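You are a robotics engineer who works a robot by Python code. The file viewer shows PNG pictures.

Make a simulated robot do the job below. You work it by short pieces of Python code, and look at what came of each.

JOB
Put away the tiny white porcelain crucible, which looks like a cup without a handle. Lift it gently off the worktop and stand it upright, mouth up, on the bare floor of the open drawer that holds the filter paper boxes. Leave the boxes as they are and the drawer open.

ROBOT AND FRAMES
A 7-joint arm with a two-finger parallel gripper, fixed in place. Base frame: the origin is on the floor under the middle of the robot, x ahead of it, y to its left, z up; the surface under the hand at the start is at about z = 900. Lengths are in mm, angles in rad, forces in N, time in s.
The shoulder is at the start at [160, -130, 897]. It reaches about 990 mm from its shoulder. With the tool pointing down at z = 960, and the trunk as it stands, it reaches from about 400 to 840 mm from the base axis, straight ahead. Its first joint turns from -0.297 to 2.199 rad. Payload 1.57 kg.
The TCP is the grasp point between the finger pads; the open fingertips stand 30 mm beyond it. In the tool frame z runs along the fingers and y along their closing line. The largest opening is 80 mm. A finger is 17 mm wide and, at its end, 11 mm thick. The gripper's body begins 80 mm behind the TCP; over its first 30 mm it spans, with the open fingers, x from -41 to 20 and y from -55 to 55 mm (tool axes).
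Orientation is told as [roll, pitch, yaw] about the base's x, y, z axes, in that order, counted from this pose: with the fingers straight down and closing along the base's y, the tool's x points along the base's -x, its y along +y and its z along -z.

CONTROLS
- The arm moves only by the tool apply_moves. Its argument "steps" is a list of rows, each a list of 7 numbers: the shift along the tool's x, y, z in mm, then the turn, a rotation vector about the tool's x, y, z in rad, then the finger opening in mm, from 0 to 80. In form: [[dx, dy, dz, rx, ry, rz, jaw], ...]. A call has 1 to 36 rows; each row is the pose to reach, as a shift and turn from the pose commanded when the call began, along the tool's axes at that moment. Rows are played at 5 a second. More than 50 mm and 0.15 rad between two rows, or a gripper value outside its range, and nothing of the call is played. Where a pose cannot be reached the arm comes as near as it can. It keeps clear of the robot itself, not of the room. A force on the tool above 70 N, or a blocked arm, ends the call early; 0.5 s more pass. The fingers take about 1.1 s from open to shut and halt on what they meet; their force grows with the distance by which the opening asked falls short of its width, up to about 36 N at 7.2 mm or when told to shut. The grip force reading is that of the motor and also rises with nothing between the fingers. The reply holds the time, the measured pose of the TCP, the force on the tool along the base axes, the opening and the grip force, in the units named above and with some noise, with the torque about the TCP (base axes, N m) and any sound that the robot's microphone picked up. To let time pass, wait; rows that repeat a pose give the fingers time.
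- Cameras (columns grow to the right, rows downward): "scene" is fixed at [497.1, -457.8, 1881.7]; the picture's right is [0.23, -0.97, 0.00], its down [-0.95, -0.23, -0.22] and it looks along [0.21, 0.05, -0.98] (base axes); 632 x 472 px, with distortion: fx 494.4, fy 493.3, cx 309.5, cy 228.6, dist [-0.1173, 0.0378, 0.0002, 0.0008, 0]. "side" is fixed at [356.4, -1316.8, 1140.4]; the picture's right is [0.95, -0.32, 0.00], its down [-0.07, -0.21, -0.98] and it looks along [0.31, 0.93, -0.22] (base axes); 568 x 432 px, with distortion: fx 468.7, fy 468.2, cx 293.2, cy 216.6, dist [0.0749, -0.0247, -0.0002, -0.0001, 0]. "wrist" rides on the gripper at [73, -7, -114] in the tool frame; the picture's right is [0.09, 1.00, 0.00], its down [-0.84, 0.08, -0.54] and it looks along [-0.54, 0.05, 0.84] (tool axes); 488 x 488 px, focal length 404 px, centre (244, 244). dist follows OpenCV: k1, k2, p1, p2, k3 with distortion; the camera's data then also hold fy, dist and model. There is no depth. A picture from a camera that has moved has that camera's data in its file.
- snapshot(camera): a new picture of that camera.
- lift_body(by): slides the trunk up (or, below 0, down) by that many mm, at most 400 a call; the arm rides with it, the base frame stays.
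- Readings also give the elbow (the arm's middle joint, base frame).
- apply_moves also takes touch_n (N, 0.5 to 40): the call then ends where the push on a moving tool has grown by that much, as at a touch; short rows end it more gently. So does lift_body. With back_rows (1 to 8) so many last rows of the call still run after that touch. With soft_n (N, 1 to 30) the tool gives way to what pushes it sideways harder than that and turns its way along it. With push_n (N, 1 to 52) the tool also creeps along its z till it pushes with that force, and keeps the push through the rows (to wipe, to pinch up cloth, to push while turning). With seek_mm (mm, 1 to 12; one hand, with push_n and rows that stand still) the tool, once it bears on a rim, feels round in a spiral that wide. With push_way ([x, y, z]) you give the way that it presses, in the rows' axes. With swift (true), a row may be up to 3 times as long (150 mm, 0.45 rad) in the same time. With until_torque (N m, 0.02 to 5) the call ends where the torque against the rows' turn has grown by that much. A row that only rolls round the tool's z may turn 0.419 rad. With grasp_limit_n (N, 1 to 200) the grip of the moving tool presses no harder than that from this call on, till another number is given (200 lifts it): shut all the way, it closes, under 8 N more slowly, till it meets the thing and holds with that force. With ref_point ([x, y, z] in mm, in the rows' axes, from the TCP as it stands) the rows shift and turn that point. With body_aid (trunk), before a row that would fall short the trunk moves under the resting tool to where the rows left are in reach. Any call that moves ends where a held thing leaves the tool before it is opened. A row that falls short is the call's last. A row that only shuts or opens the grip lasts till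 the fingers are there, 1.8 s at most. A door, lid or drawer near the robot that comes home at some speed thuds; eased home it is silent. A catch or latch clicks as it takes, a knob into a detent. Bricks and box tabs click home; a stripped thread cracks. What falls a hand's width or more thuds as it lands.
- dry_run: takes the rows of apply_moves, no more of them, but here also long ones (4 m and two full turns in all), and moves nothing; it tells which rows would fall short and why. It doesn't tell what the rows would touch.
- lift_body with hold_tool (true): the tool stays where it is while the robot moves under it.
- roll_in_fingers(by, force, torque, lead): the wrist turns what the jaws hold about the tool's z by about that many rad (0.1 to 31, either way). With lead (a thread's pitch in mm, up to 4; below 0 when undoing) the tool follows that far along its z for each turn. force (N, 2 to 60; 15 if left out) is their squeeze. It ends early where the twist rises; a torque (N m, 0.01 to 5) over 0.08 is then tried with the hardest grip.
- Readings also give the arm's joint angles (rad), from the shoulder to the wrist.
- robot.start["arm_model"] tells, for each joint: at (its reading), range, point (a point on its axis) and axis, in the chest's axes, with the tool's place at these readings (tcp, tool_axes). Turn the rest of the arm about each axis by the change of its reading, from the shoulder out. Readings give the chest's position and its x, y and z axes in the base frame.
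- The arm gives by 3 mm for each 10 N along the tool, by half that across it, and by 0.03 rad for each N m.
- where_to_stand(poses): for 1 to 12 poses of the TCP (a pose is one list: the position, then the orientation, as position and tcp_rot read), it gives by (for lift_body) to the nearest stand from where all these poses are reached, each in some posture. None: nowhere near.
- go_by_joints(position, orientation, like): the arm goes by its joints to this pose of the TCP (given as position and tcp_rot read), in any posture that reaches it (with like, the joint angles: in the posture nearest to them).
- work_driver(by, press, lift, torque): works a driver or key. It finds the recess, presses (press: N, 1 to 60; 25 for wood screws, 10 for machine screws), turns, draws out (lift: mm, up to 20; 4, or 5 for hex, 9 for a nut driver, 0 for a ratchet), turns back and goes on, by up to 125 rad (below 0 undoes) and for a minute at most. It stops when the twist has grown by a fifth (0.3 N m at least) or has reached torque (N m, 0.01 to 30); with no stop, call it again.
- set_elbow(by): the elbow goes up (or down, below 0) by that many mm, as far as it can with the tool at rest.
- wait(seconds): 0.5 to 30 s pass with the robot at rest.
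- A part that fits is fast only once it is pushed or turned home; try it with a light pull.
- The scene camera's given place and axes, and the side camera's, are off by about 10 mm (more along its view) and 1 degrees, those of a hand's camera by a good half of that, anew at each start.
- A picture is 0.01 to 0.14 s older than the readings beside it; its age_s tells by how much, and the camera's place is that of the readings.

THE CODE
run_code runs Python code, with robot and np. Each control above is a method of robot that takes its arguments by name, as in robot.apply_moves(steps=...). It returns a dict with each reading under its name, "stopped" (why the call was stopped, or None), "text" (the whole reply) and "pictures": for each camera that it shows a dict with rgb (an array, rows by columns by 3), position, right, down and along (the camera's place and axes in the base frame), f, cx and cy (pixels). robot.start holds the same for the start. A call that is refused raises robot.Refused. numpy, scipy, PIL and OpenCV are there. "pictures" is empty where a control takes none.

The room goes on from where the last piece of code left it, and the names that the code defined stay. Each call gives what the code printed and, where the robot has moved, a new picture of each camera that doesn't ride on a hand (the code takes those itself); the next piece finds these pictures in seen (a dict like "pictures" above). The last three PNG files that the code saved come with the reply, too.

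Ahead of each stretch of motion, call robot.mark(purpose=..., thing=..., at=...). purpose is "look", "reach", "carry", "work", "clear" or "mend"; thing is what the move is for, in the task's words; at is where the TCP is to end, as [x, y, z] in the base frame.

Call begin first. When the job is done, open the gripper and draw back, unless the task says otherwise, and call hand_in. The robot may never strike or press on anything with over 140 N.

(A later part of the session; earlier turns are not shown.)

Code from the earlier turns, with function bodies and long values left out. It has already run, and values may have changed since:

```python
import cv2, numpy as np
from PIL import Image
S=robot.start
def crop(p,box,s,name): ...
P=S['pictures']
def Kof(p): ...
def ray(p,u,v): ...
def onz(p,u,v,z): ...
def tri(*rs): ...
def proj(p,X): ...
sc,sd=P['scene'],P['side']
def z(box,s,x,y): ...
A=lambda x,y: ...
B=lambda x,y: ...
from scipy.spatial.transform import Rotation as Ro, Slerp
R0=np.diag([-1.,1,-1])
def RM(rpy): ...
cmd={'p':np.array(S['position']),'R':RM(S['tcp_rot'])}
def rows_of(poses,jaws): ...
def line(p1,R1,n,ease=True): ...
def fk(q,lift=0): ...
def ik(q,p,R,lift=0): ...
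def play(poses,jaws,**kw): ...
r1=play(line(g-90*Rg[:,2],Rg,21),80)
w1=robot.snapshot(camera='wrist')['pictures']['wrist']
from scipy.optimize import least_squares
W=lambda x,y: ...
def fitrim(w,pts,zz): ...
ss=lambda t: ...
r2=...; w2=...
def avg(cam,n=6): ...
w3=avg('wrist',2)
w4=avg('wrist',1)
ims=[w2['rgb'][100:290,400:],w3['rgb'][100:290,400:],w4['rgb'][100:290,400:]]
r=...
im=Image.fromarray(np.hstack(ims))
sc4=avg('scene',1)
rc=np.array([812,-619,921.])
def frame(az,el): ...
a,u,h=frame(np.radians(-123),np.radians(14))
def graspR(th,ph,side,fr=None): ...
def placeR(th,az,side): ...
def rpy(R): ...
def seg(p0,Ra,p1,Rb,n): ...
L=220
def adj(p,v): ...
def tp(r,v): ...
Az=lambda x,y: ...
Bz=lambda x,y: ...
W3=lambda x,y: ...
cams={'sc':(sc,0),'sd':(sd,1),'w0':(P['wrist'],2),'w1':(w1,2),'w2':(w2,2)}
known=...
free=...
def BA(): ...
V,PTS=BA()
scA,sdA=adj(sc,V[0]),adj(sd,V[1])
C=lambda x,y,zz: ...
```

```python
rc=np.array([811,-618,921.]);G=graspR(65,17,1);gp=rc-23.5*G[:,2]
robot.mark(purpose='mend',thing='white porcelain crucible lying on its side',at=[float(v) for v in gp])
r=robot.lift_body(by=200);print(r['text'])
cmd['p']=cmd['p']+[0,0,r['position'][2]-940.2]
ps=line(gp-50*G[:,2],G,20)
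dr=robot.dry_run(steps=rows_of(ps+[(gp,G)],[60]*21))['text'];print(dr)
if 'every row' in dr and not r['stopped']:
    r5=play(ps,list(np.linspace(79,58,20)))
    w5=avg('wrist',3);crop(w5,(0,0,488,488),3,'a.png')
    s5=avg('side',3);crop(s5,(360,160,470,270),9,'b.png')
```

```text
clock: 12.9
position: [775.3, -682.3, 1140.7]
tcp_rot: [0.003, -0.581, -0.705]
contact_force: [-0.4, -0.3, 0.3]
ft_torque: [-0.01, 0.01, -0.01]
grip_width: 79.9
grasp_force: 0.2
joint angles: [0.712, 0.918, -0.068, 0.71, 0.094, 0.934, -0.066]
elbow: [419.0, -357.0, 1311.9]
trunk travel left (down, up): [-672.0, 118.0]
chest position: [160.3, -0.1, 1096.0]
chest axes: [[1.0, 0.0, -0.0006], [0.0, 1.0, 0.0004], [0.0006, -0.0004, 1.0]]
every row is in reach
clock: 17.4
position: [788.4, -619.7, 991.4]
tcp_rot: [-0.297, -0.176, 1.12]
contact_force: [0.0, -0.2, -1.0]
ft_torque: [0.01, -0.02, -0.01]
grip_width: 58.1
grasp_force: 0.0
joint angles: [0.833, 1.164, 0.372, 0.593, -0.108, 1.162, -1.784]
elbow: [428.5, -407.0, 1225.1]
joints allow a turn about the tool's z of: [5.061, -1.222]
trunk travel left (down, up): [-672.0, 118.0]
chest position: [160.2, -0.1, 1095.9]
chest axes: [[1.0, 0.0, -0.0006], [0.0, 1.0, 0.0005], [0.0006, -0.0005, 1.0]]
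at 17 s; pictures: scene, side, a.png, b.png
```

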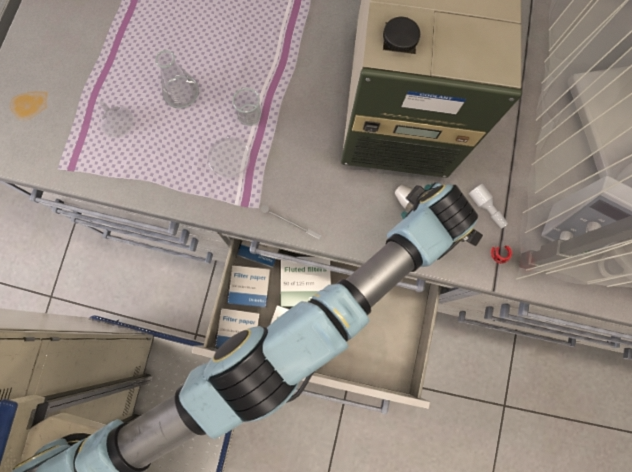

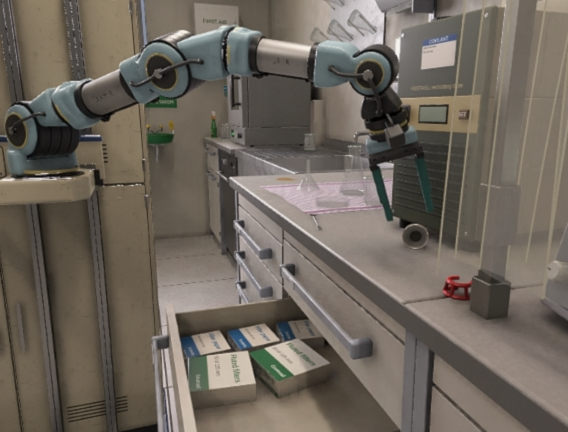

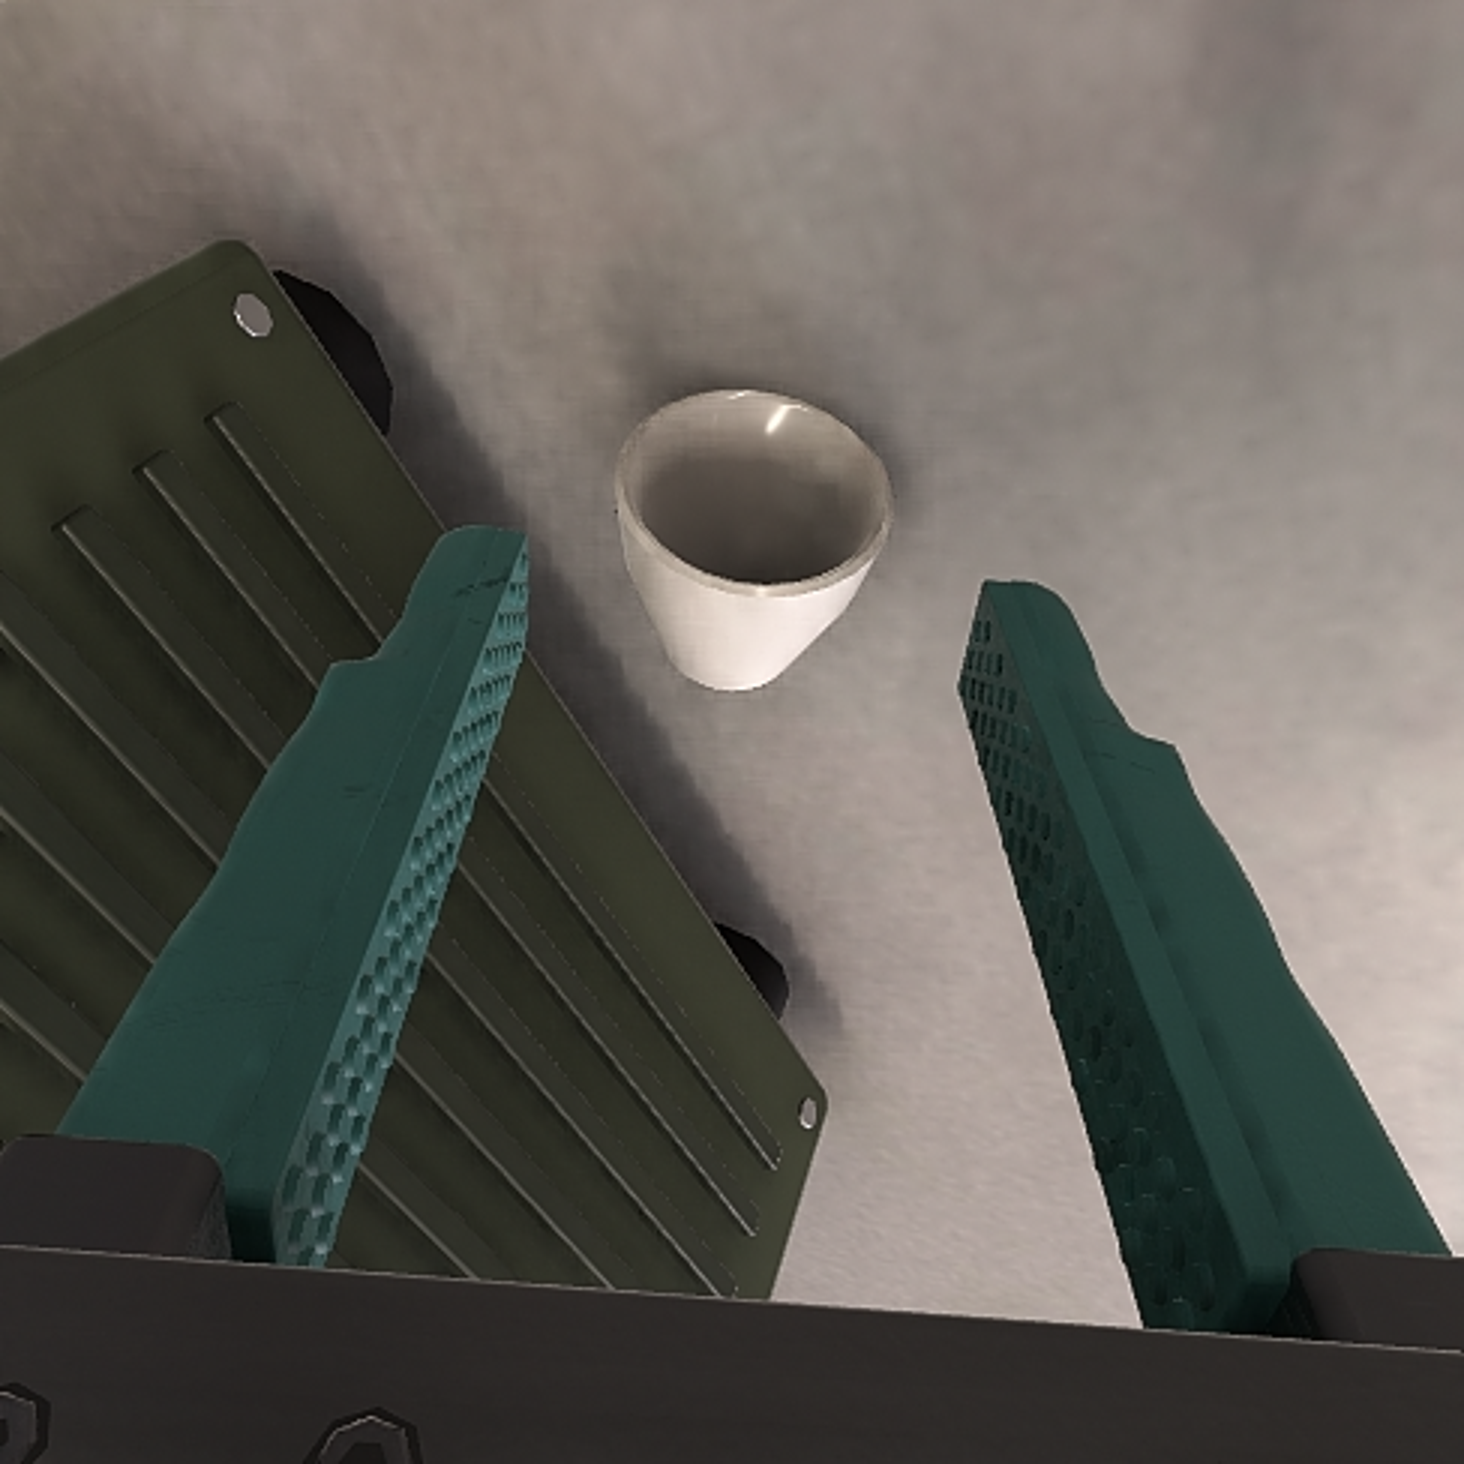

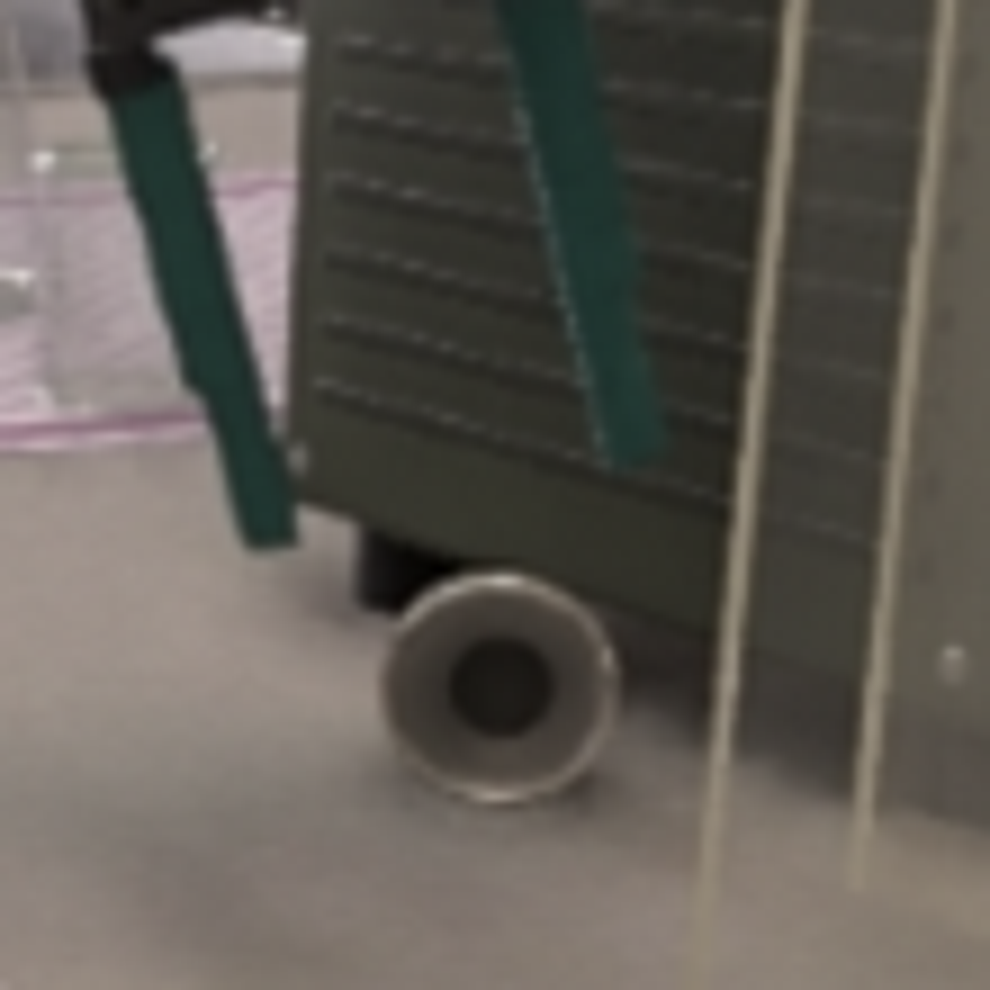

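```python
S9=lambda x,y:z((360,160),9,x,y)
cams['w5']=(w5,2)
known+=[('w5',tp(r5,[8,-29,30]),W3(527,533),1),('w5',tp(r5,[-8,-29,30]),W3(527,643),1),('w5',tp(r5,[8,29,30]),W3(984,581),1),('w5',tp(r5,[-8,29,30]),W3(958,687),1),
 ('sd',tp(r5,[7,34,30]),S9(272,548),.7),('sd',tp(r5,[7,-34,30]),S9(640,466),.7)]
free['screw']=[('sc',z((370,160),10,743,165)),('sd',S9(953,662)),('w1',W(631,436)),('w5',W3(253,315))]
free['screw2']=[('sd',S9(298,457)),('w5',W3(807,1112))]
free['rim2']=[('sd',S9(502,686)),('w5',W3(755,484)),('sc',z((370,160),10,430,412))]
V,PTS=BA();print({k:PTS[k] for k in('rim','rim2','screw','screw2','box1a','box2')})
scA,sdA=adj(sc,V[0]),adj(sd,V[1])
rim5=[W3(*p) for p in [(615,485),(630,437),(680,400),(745,389),(810,402),(870,446),(893,505),(873,560),(820,592),(765,598),(700,585),(640,543)]]
rimS=[S9(*p) for p in [(381,686),(623,684),(500,569),(495,804)]]
def fitcirc(obs,c0,a0,rad=None,wa=0):
    def res(x):
        n=frame(x[3],x[4])[0];o=[]
        for cam,pts in obs:
            for uv in pts:
                oo,rr=ray(cam,*uv);s=((x[:3]-oo)@n)/(rr@n);o.append((np.linalg.norm(oo+s*rr-x[:3])-x[5])*cam['f']/s)
        if rad:o.append((x[5]-rad)*10)
        return np.array(o)
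    s=least_squares(res,np.r_[c0,a0,23.5]);return s.x,s.fun.std()
x,e=fitcirc([(adj(w5,V[2]),rim5),(sdA,rimS)],rc,np.radians([-123,14]));print(x[:3],np.degrees(x[3:5]),x[5],e)
print('in tool',RM(r5['tcp_rot']).T@(x[:3]-r5['position']))
ax=-ray(sdA,*S9(502,686))[1];print(np.degrees([np.arctan2(ax[1],ax[0]),np.arcsin(ax[2])]))
print(cmd['p'],r5['position'],rpy(G))
```

```text
[[  2.92   1.4  -21.  ]
 [  2.15   1.55  -3.78]
 [ -1.04  -0.33   4.2 ]] [[-0.35  0.7   0.31]
 [ 0.06 -0.54  0.26]
 [ 0.26 -0.28 -0.81]] rms 0.6458261137120932 2.4585314431898837
{'rim': array([ 776.37, -683.09,  939.59]), 'rim2': array([ 812.2 , -619.02,  921.44]), 'screw': array([ 874.12, -670.63,  935.36]), 'screw2': array([ 854.08, -471.59,  935.78]), 'box1a': array([ 541.36, -503.33,  616.65]), 'box2': array([ 585.17, -510.57,  618.55])}
[ 812.27 -618.46  921.49] [-124.65   13.74] 22.45999143177928 0.24780473348836332
in tool [ 0.91  0.71 73.87]
[-122.93   14.59]
[ 786.64 -619.75  990.33] [788.4, -619.7, 991.4] [-0.29 -0.17  1.12]
at 17 s; pictures: none, as the robot has not moved
```

```python
rc=np.array([812.3,-618.7,921.5]);gp=rc-22.5*G[:,2]-np.array([.9,0,.3])
robot.mark(purpose='mend',thing='white porcelain crucible lying on its side',at=[float(v) for v in gp])
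r6=play(line(gp,G,10),58,touch_n=4)
w6=avg('wrist',2);crop(w6,(0,0,488,488),3,'a.png')
s6=avg('side',2);crop(s6,(360,160,470,270),9,'b.png')
print(RM(r6['tcp_rot']).T@(rc-r6['position']))
```

```text
clock: 20.0
position: [806.1, -619.5, 942.4]
tcp_rot: [-0.295, -0.176, 1.12]
contact_force: [-0.2, -0.4, -0.2]
ft_torque: [0.0, -0.03, 0.0]
grip_width: 58.1
grasp_force: 0.0
joint angles: [0.792, 1.285, 0.363, 0.471, -0.115, 1.161, -1.789]
elbow: [448.1, -404.2, 1177.9]
joints allow a turn about the tool's z of: [4.887, -1.222]
trunk travel left (down, up): [-672.0, 118.0]
chest position: [160.3, -0.1, 1095.8]
chest axes: [[1.0, 0.0, -0.0006], [0.0, 1.0, 0.0005], [0.0006, -0.0005, 1.0]]
[ 0.29  1.15 21.78]
at 20 s; pictures: scene, side, a.png, b.png
```

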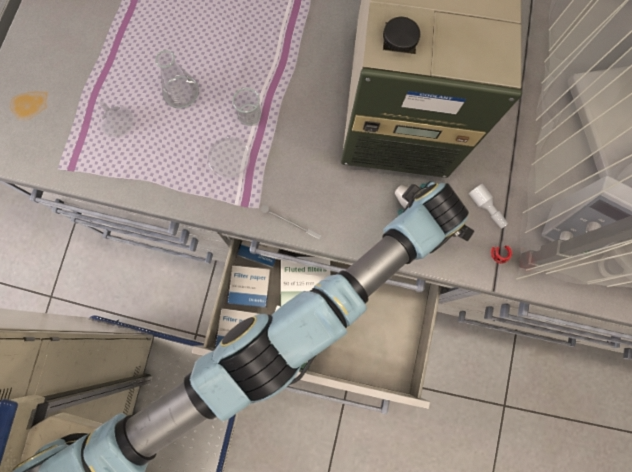

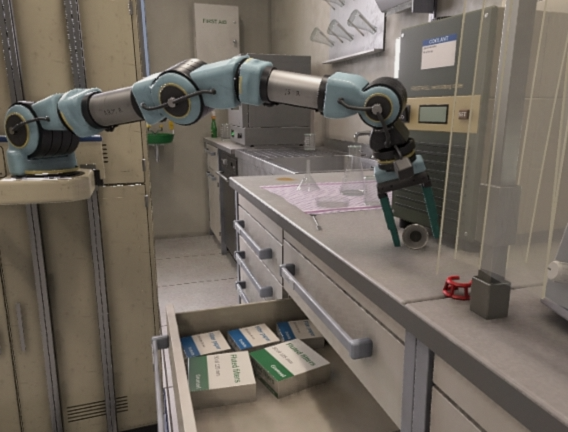

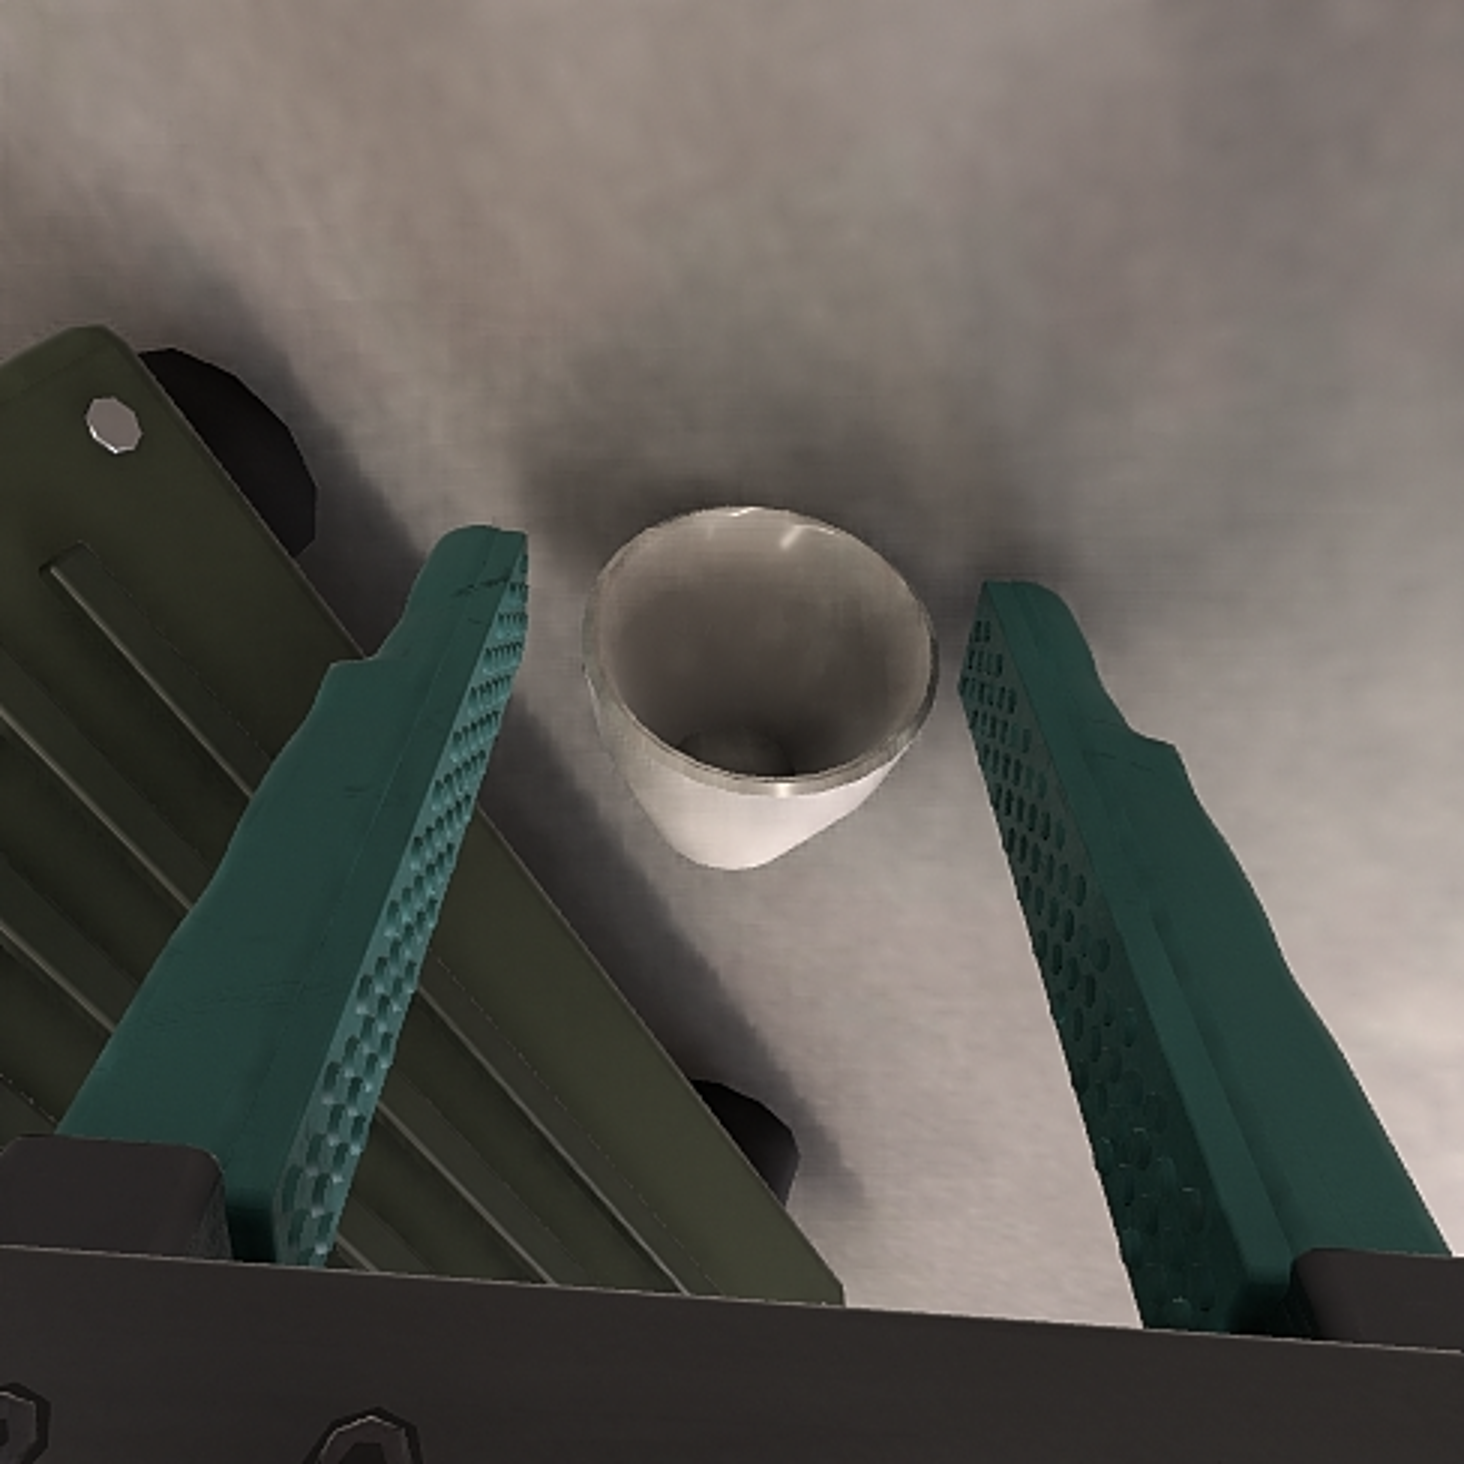

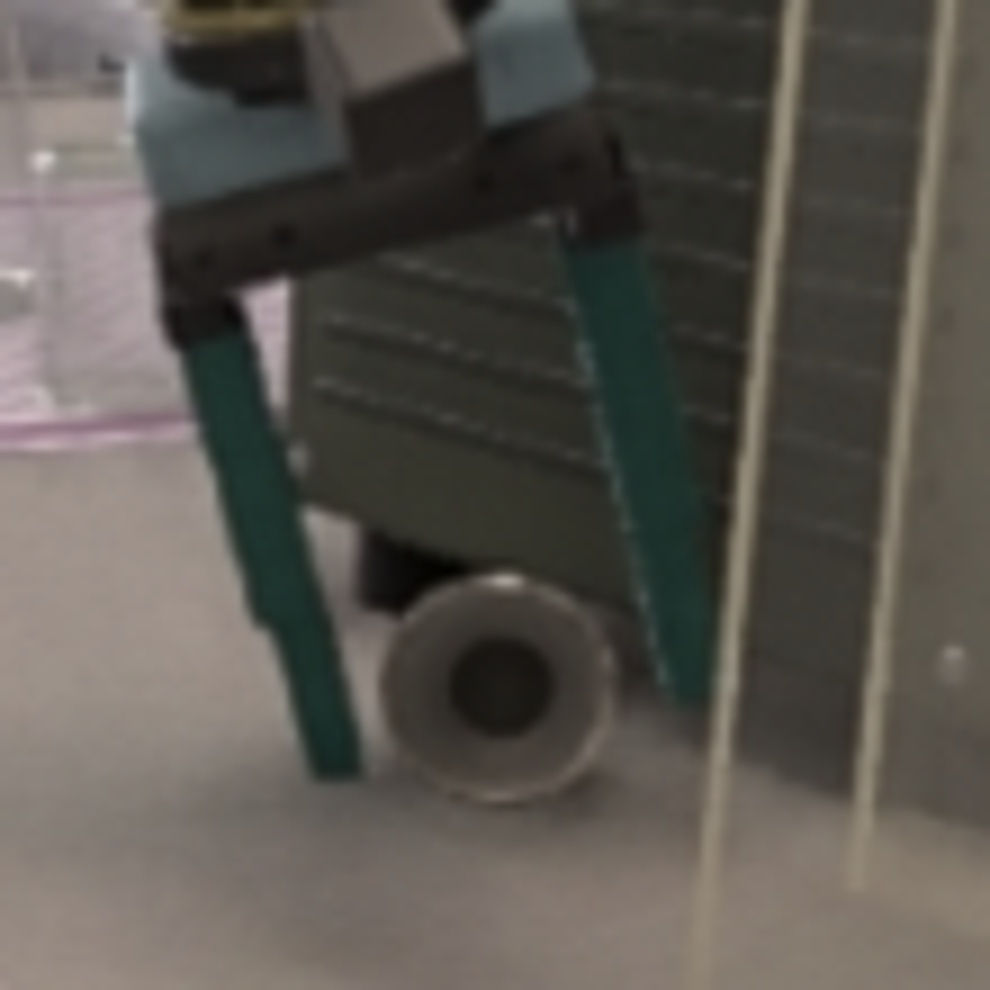

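```python
r7=play([(cmd['p'],G)],0,grasp_limit_n=7)
w7=avg('wrist',2);crop(w7,(130,130,380,330),5,'a.png')
s7=avg('side',2);crop(s7,(360,160,470,270),9,'b.png')
Pp=placeR(65,-72,1);pp=np.array([535,-690,622])-22*Pp[:,2]
up=cmd['p']-45*G[:,2]
path=[(up,G)]+seg(up,G,np.r_[pp[:2],900],Pp,10)+seg(np.r_[pp[:2],900],Pp,pp,Pp,6)
print(robot.dry_run(steps=rows_of(path,[0]*len(path)))['text'])
```

```text
clock: 21.4
position: [806.6, -619.2, 942.6]
tcp_rot: [-0.289, -0.175, 1.118]
contact_force: [0.0, -0.2, -0.1]
mean force: [0.05, -0.02, 0.05]
ft_torque: [0.03, 0.0, -0.02]
grip_width: 44.5
grasp_force: 7.3
joint angles: [0.789, 1.293, 0.363, 0.452, -0.117, 1.173, -1.787]
elbow: [452.3, -400.2, 1173.1]
joints allow a turn about the tool's z of: [4.887, -1.222]
trunk travel left (down, up): [-672.0, 118.0]
chest position: [160.3, -0.1, 1095.8]
chest axes: [[1.0, 0.0, -0.0006], [0.0, 1.0, 0.0005], [0.0006, -0.0005, 1.0]]
every row is in reach
at 21 s; pictures: scene, side, a.png, b.png
```

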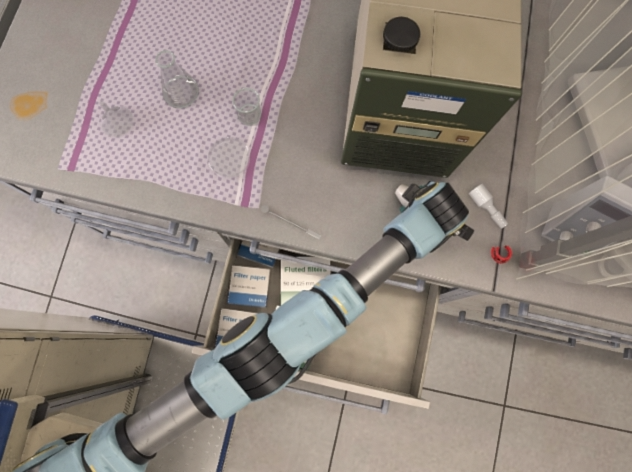

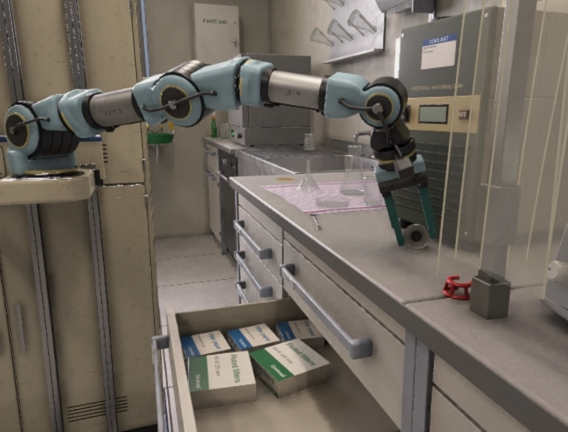

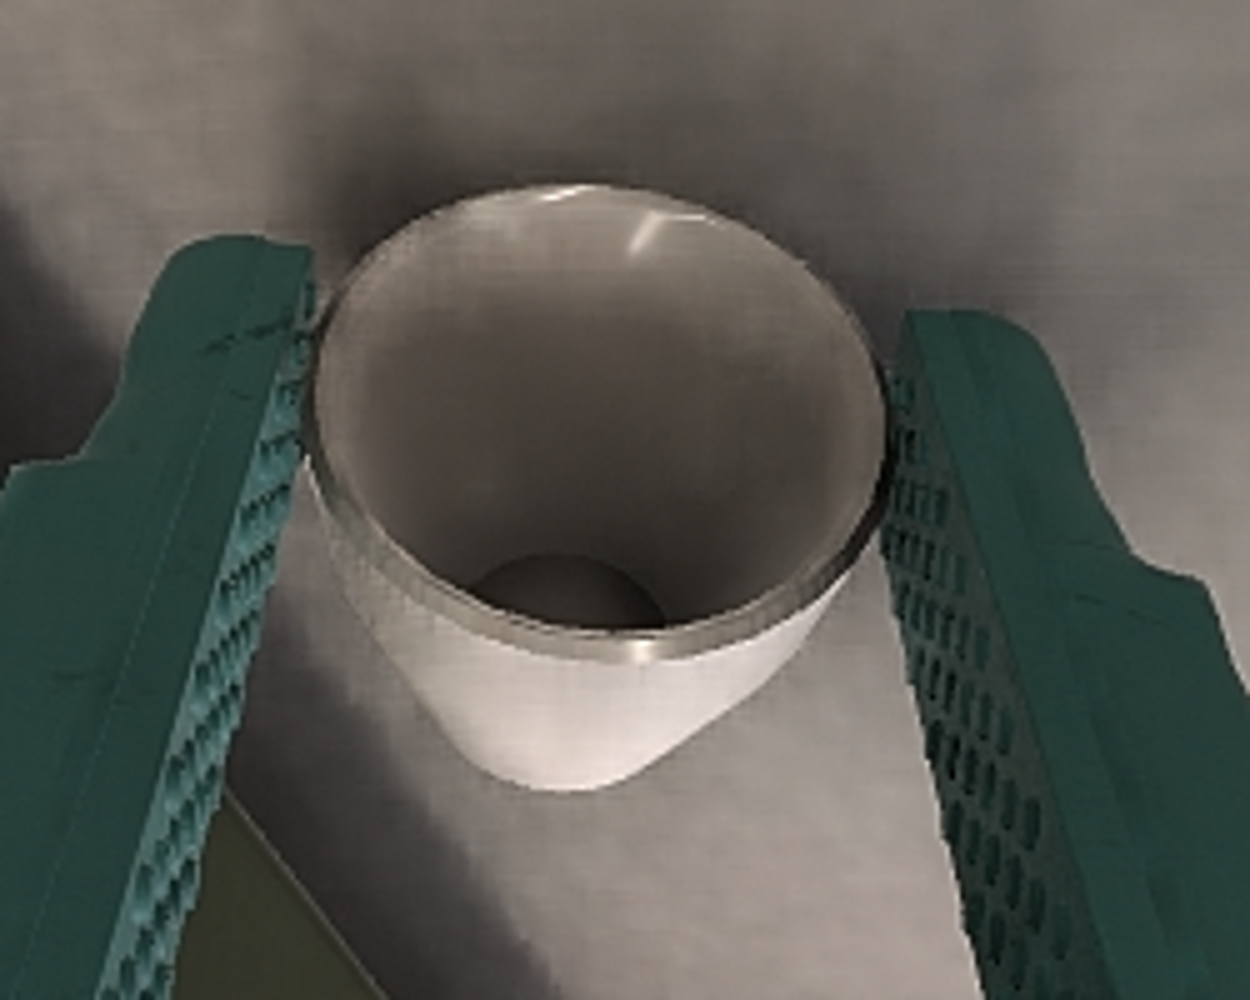

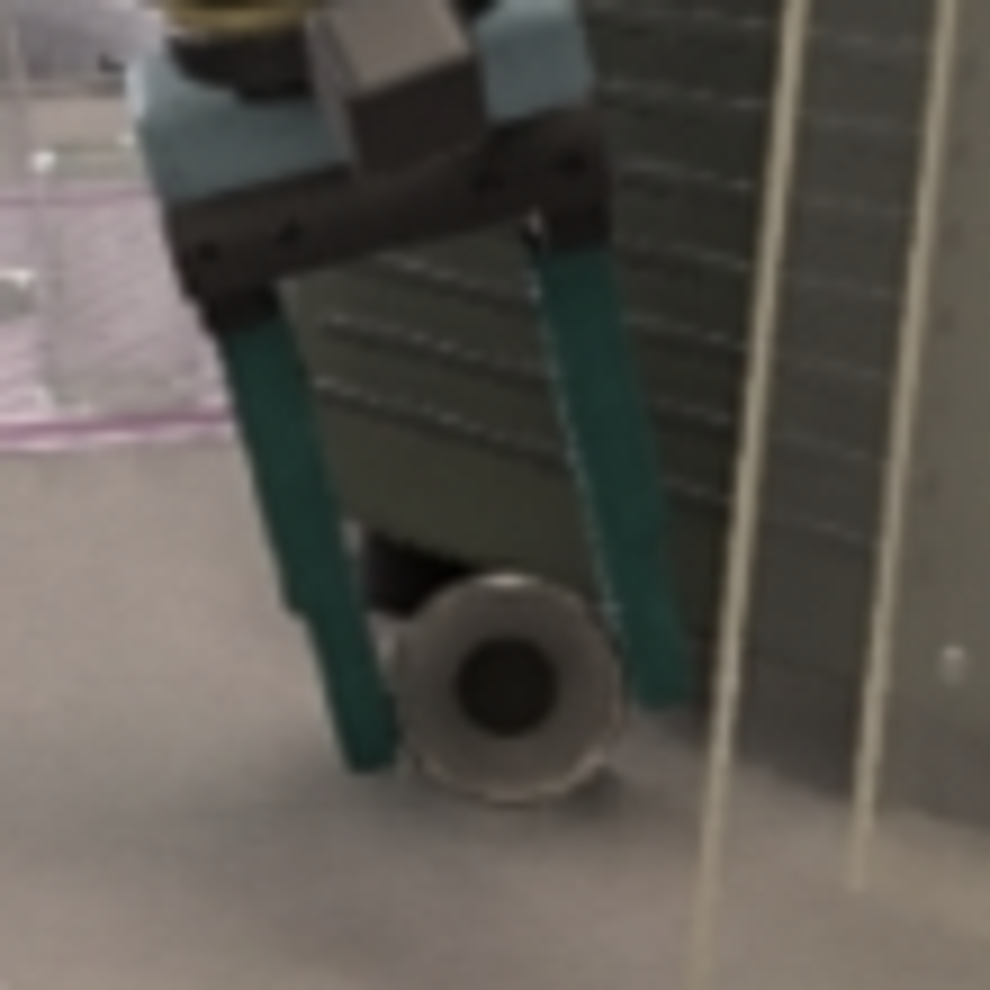

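```python
robot.mark(purpose='carry',thing='white porcelain crucible',at=[float(v) for v in pp])
r8=play(line(up,G,6),0)
w8=avg('wrist',2);crop(w8,(130,130,380,330),5,'a.png')
s8=avg('side',1);crop(s8,(360,160,470,270),9,'b.png')
for azd in (-62,-72,-80):
    Pq=placeR(65,azd,1);pq=np.array([545,-690,622])-22*Pq[:,2];q=np.array(r8['joint angles']);print(azd)
    for i,(pa,Ra) in enumerate(seg(up,G,np.r_[pq[:2],900],Pq,12)+seg(np.r_[pq[:2],900],Pq,pq,Pq,6)):
        q,e=ik(q,pa,Ra,200)
        if i%3==2: pts=fk(q,200)[2];print(pa.round(),q,round(e,3),pts[3].round(),pts[5].round())
```

```text
clock: 23.1
position: [792.2, -620.8, 987.2]
tcp_rot: [-0.289, -0.175, 1.118]
contact_force: [-0.4, -0.5, -0.5]
ft_torque: [-0.01, 0.01, 0.02]
grip_width: 44.5
grasp_force: 6.6
joint angles: [0.822, 1.192, 0.368, 0.55, -0.11, 1.182, -1.784]
elbow: [433.8, -402.8, 1213.5]
joints allow a turn about the tool's z of: [5.061, -1.222]
trunk travel left (down, up): [-672.0, 118.0]
chest position: [160.3, -0.1, 1095.8]
chest axes: [[1.0, 0.0, -0.0006], [0.0, 1.0, 0.0005], [0.0006, -0.0005, 1.0]]
-62
[ 726. -633.  964.] [ 0.86  0.93  0.26  1.17 -0.29  0.69 -1.87] 0.0 [ 391. -386. 1309.] [ 661. -579. 1172.]
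[ 662. -646.  942.] [ 0.71  0.8  -0.05  1.55 -0.55  0.25 -1.78] 0.0 [ 396. -339. 1351.] [ 597. -537. 1128.]
[ 599. -659.  921.] [ 0.25  0.95 -0.77  1.84 -0.48 -0.34 -1.76] 0.0 [ 487. -241. 1308.] [ 523. -506. 1067.]
[ 536. -672.  900.] [ 0.12  1.28 -1.04  2.03 -0.14 -0.85 -2.  ] 0.0 [ 544. -211. 1193.] [ 440. -492.  995.]
[ 536. -672.  766.] [ 0.16  1.57 -0.93  1.87  0.13 -0.89 -2.02] 0.0 [ 552. -225. 1073.] [ 440. -492.  861.]
[ 536. -672.  631.] [ 0.2   1.85 -0.85  1.59  0.38 -0.82 -2.11] 0.0 [ 526. -235.  962.] [ 440. -492.  726.]
-72
[ 726. -633.  964.] [ 0.84  0.93  0.23  1.14 -0.3   0.73 -1.82] 0.0 [ 397. -383. 1306.] [ 669. -578. 1174.]
[ 664. -646.  942.] [ 0.67  0.81 -0.09  1.51 -0.57  0.33 -1.67] 0.0 [ 408. -332. 1345.] [ 614. -532. 1130.]
[ 601. -658.  921.] [ 0.16  1.01 -0.85  1.8  -0.6  -0.2  -1.49] 0.0 [ 504. -218. 1291.] [ 550. -497. 1069.]
[ 539. -671.  900.] [-0.03  1.46 -1.21  1.99 -0.19 -0.64 -1.62] 0.0 [ 562. -155. 1128.] [ 476. -477.  995.]
[ 539. -671.  766.] [-0.03  1.77 -1.12  1.83  0.09 -0.61 -1.6 ] 0.0 [ 552. -156. 1003.] [ 476. -477.  861.]
[ 539. -671.  631.] [-0.02  2.07 -1.11  1.55  0.38 -0.46 -1.62] 0.0 [ 504. -157.  888.] [ 476. -477.  726.]
-80
[ 727. -633.  964.] [ 0.82  0.94  0.22  1.12 -0.3   0.76 -1.78] 0.0 [ 402. -381. 1303.] [ 675. -577. 1175.]
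[ 665. -645.  942.] [ 0.64  0.83 -0.1   1.47 -0.57  0.41 -1.61] 0.0 [ 415. -328. 1340.] [ 628. -530. 1132.]
[ 603. -658.  921.] [ 0.16  1.01 -0.82  1.75 -0.72 -0.05 -1.29] 0.0 [ 505. -216. 1290.] [ 572. -493. 1071.]
[ 542. -670.  900.] [-0.09  1.54 -1.28  1.94 -0.34 -0.45 -1.32] 0.0 [ 564. -130. 1098.] [ 506. -470.  995.]
[ 542. -670.  766.] [-0.1   1.85 -1.21  1.78 -0.1  -0.4  -1.25] 0.0 [ 544. -131.  974.] [ 506. -470.  861.]
[ 542. -670.  631.] [-0.09  2.15 -1.21  1.5   0.12 -0.23 -1.19] 0.0 [ 491. -139.  866.] [ 506. -470.  726.]
at 23 s; pictures: scene, side, a.png, b.png
```

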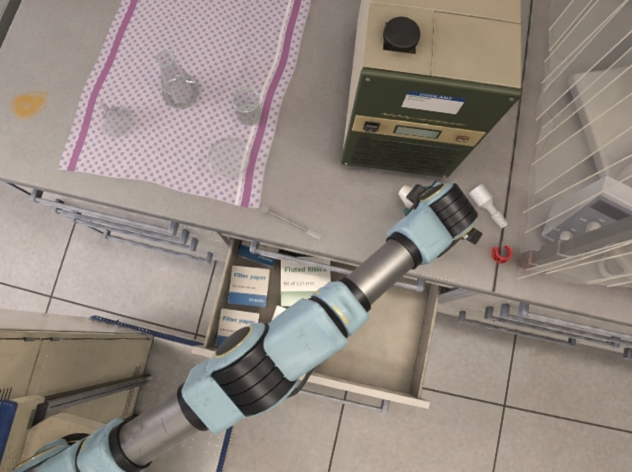

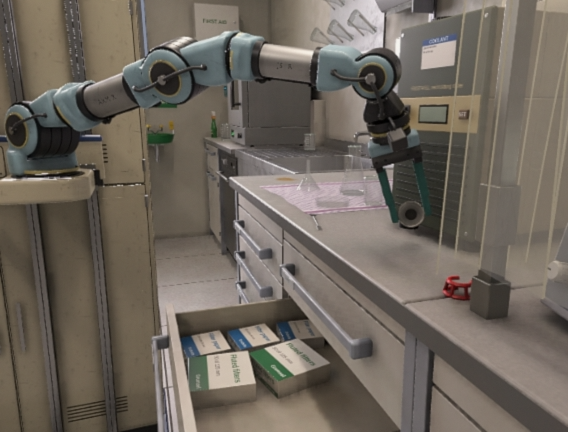

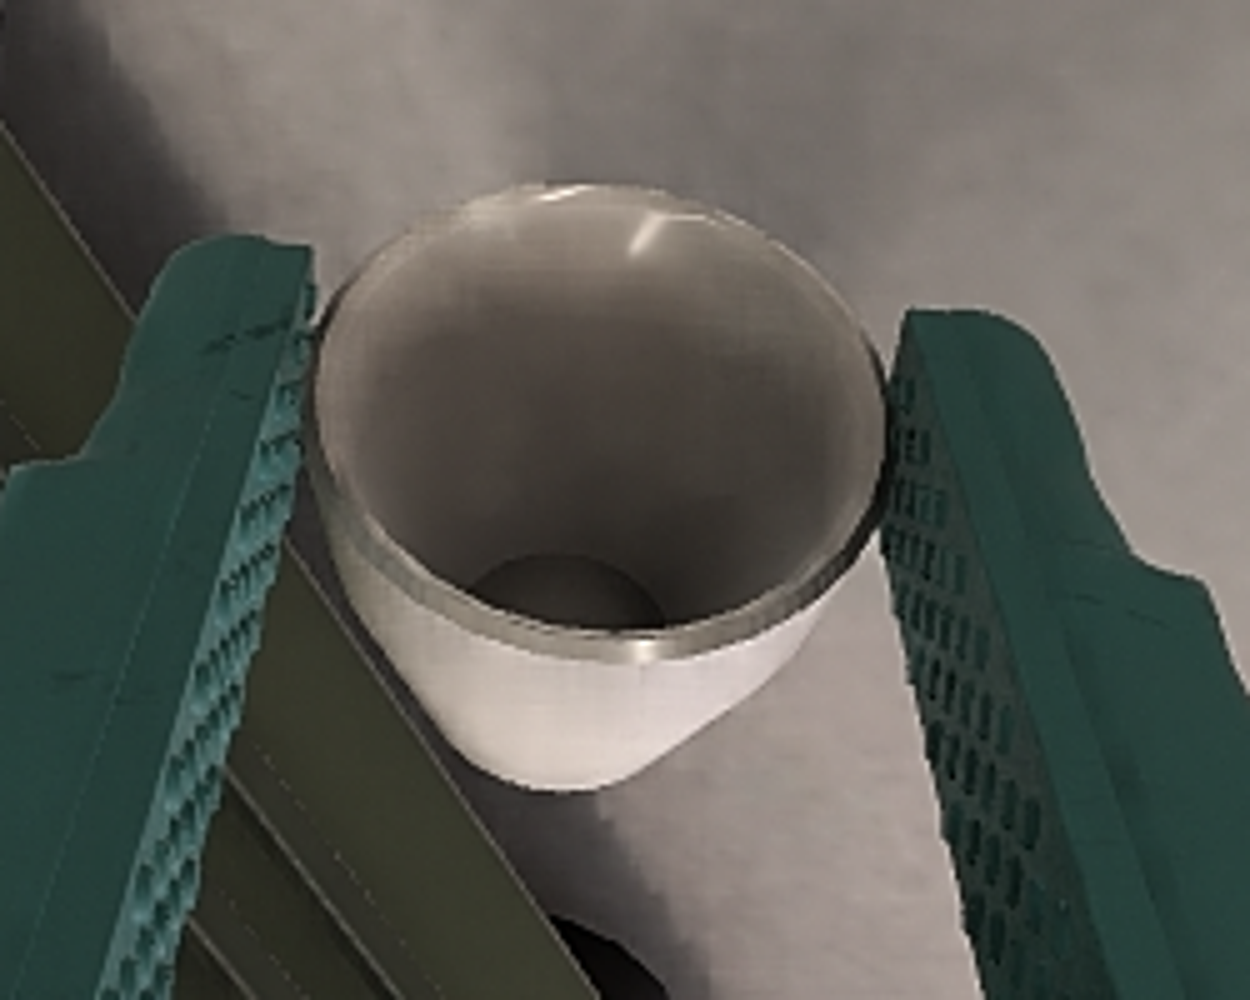

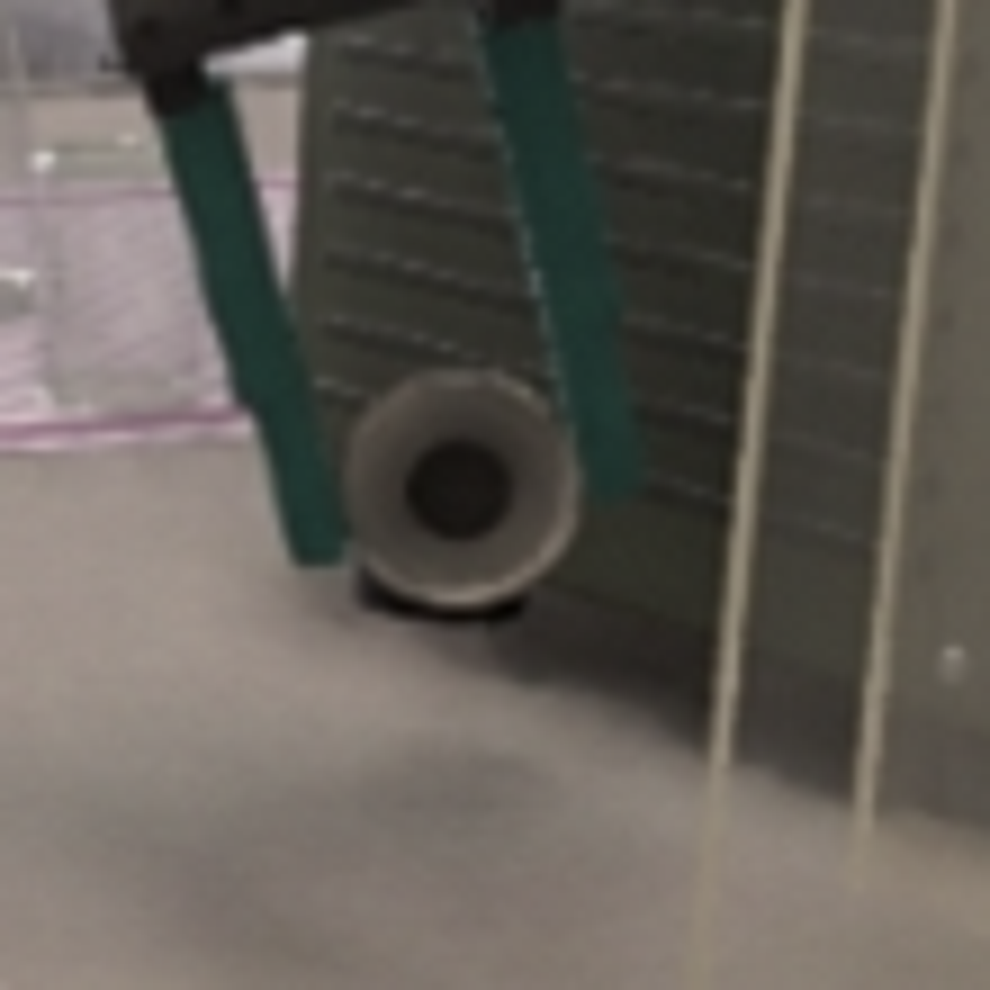

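```python
Pp=placeR(65,-71,1);pp=np.array([552,-690,621])-22*Pp[:,2]
p0=cmd['p'].copy();sl=Slerp([0,1],Ro.from_matrix([G,Pp]));ps=[]
for t in np.arange(1,33)/32:
    sxy=ss(t/.7);sz=ss((t-.45)/.55)
    ps.append((np.r_[p0[:2]+(pp[:2]-p0[:2])*sxy,p0[2]+(740-p0[2])*sz],sl(ss(t/.8)).as_matrix()))
for p,R in ps[11:24:2]: print(p.round(),(p+R@[-37,0,39]).round())
dr=robot.dry_run(steps=rows_of(ps+[(pp-[0,0,10],Pp)],[0]*33))['text'];print(dr)
if 'every row' in dr:
    robot.mark(purpose='carry',thing='white porcelain crucible',at=[float(v) for v in pp])
    r9=play(ps,0)
    w9=avg('wrist',2);crop(w9,(0,0,488,488),3,'a.png')
    s9=avg('side',2);crop(s9,(200,260,400,432),6,'b.png')
```

```text
[ 654. -648.  985.] [ 670. -633.  936.]
[ 623. -655.  985.] [ 636. -647.  933.]
[ 594. -661.  979.] [ 605. -660.  927.]
[ 570. -666.  958.] [ 579. -671.  906.]
[ 553. -670.  926.] [ 561. -680.  874.]
[ 546. -671.  887.] [ 553. -686.  836.]
[ 546. -671.  846.] [ 552. -689.  796.]
every row is in reach
clock: 29.7
position: [548.3, -671.6, 740.0]
tcp_rot: [-0.003, 1.137, 1.9]
contact_force: [0.0, 0.9, -1.0]
ft_torque: [0.03, 0.0, -0.04]
grip_width: 44.5
grasp_force: 6.8
joint angles: [-0.01, 1.798, -1.094, 1.777, 0.155, -0.597, -1.653]
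elbow: [549.2, -161.6, 985.9]
joints allow a turn about the tool's z of: [6.283, -0.698]
trunk travel left (down, up): [-672.0, 118.0]
chest position: [160.3, 0.2, 1095.6]
chest axes: [[1.0, 0.0, -0.0006], [0.0, 1.0, 0.0001], [0.0006, -0.0001, 1.0]]
at 30 s; pictures: scene, side, a.png, b.png
```

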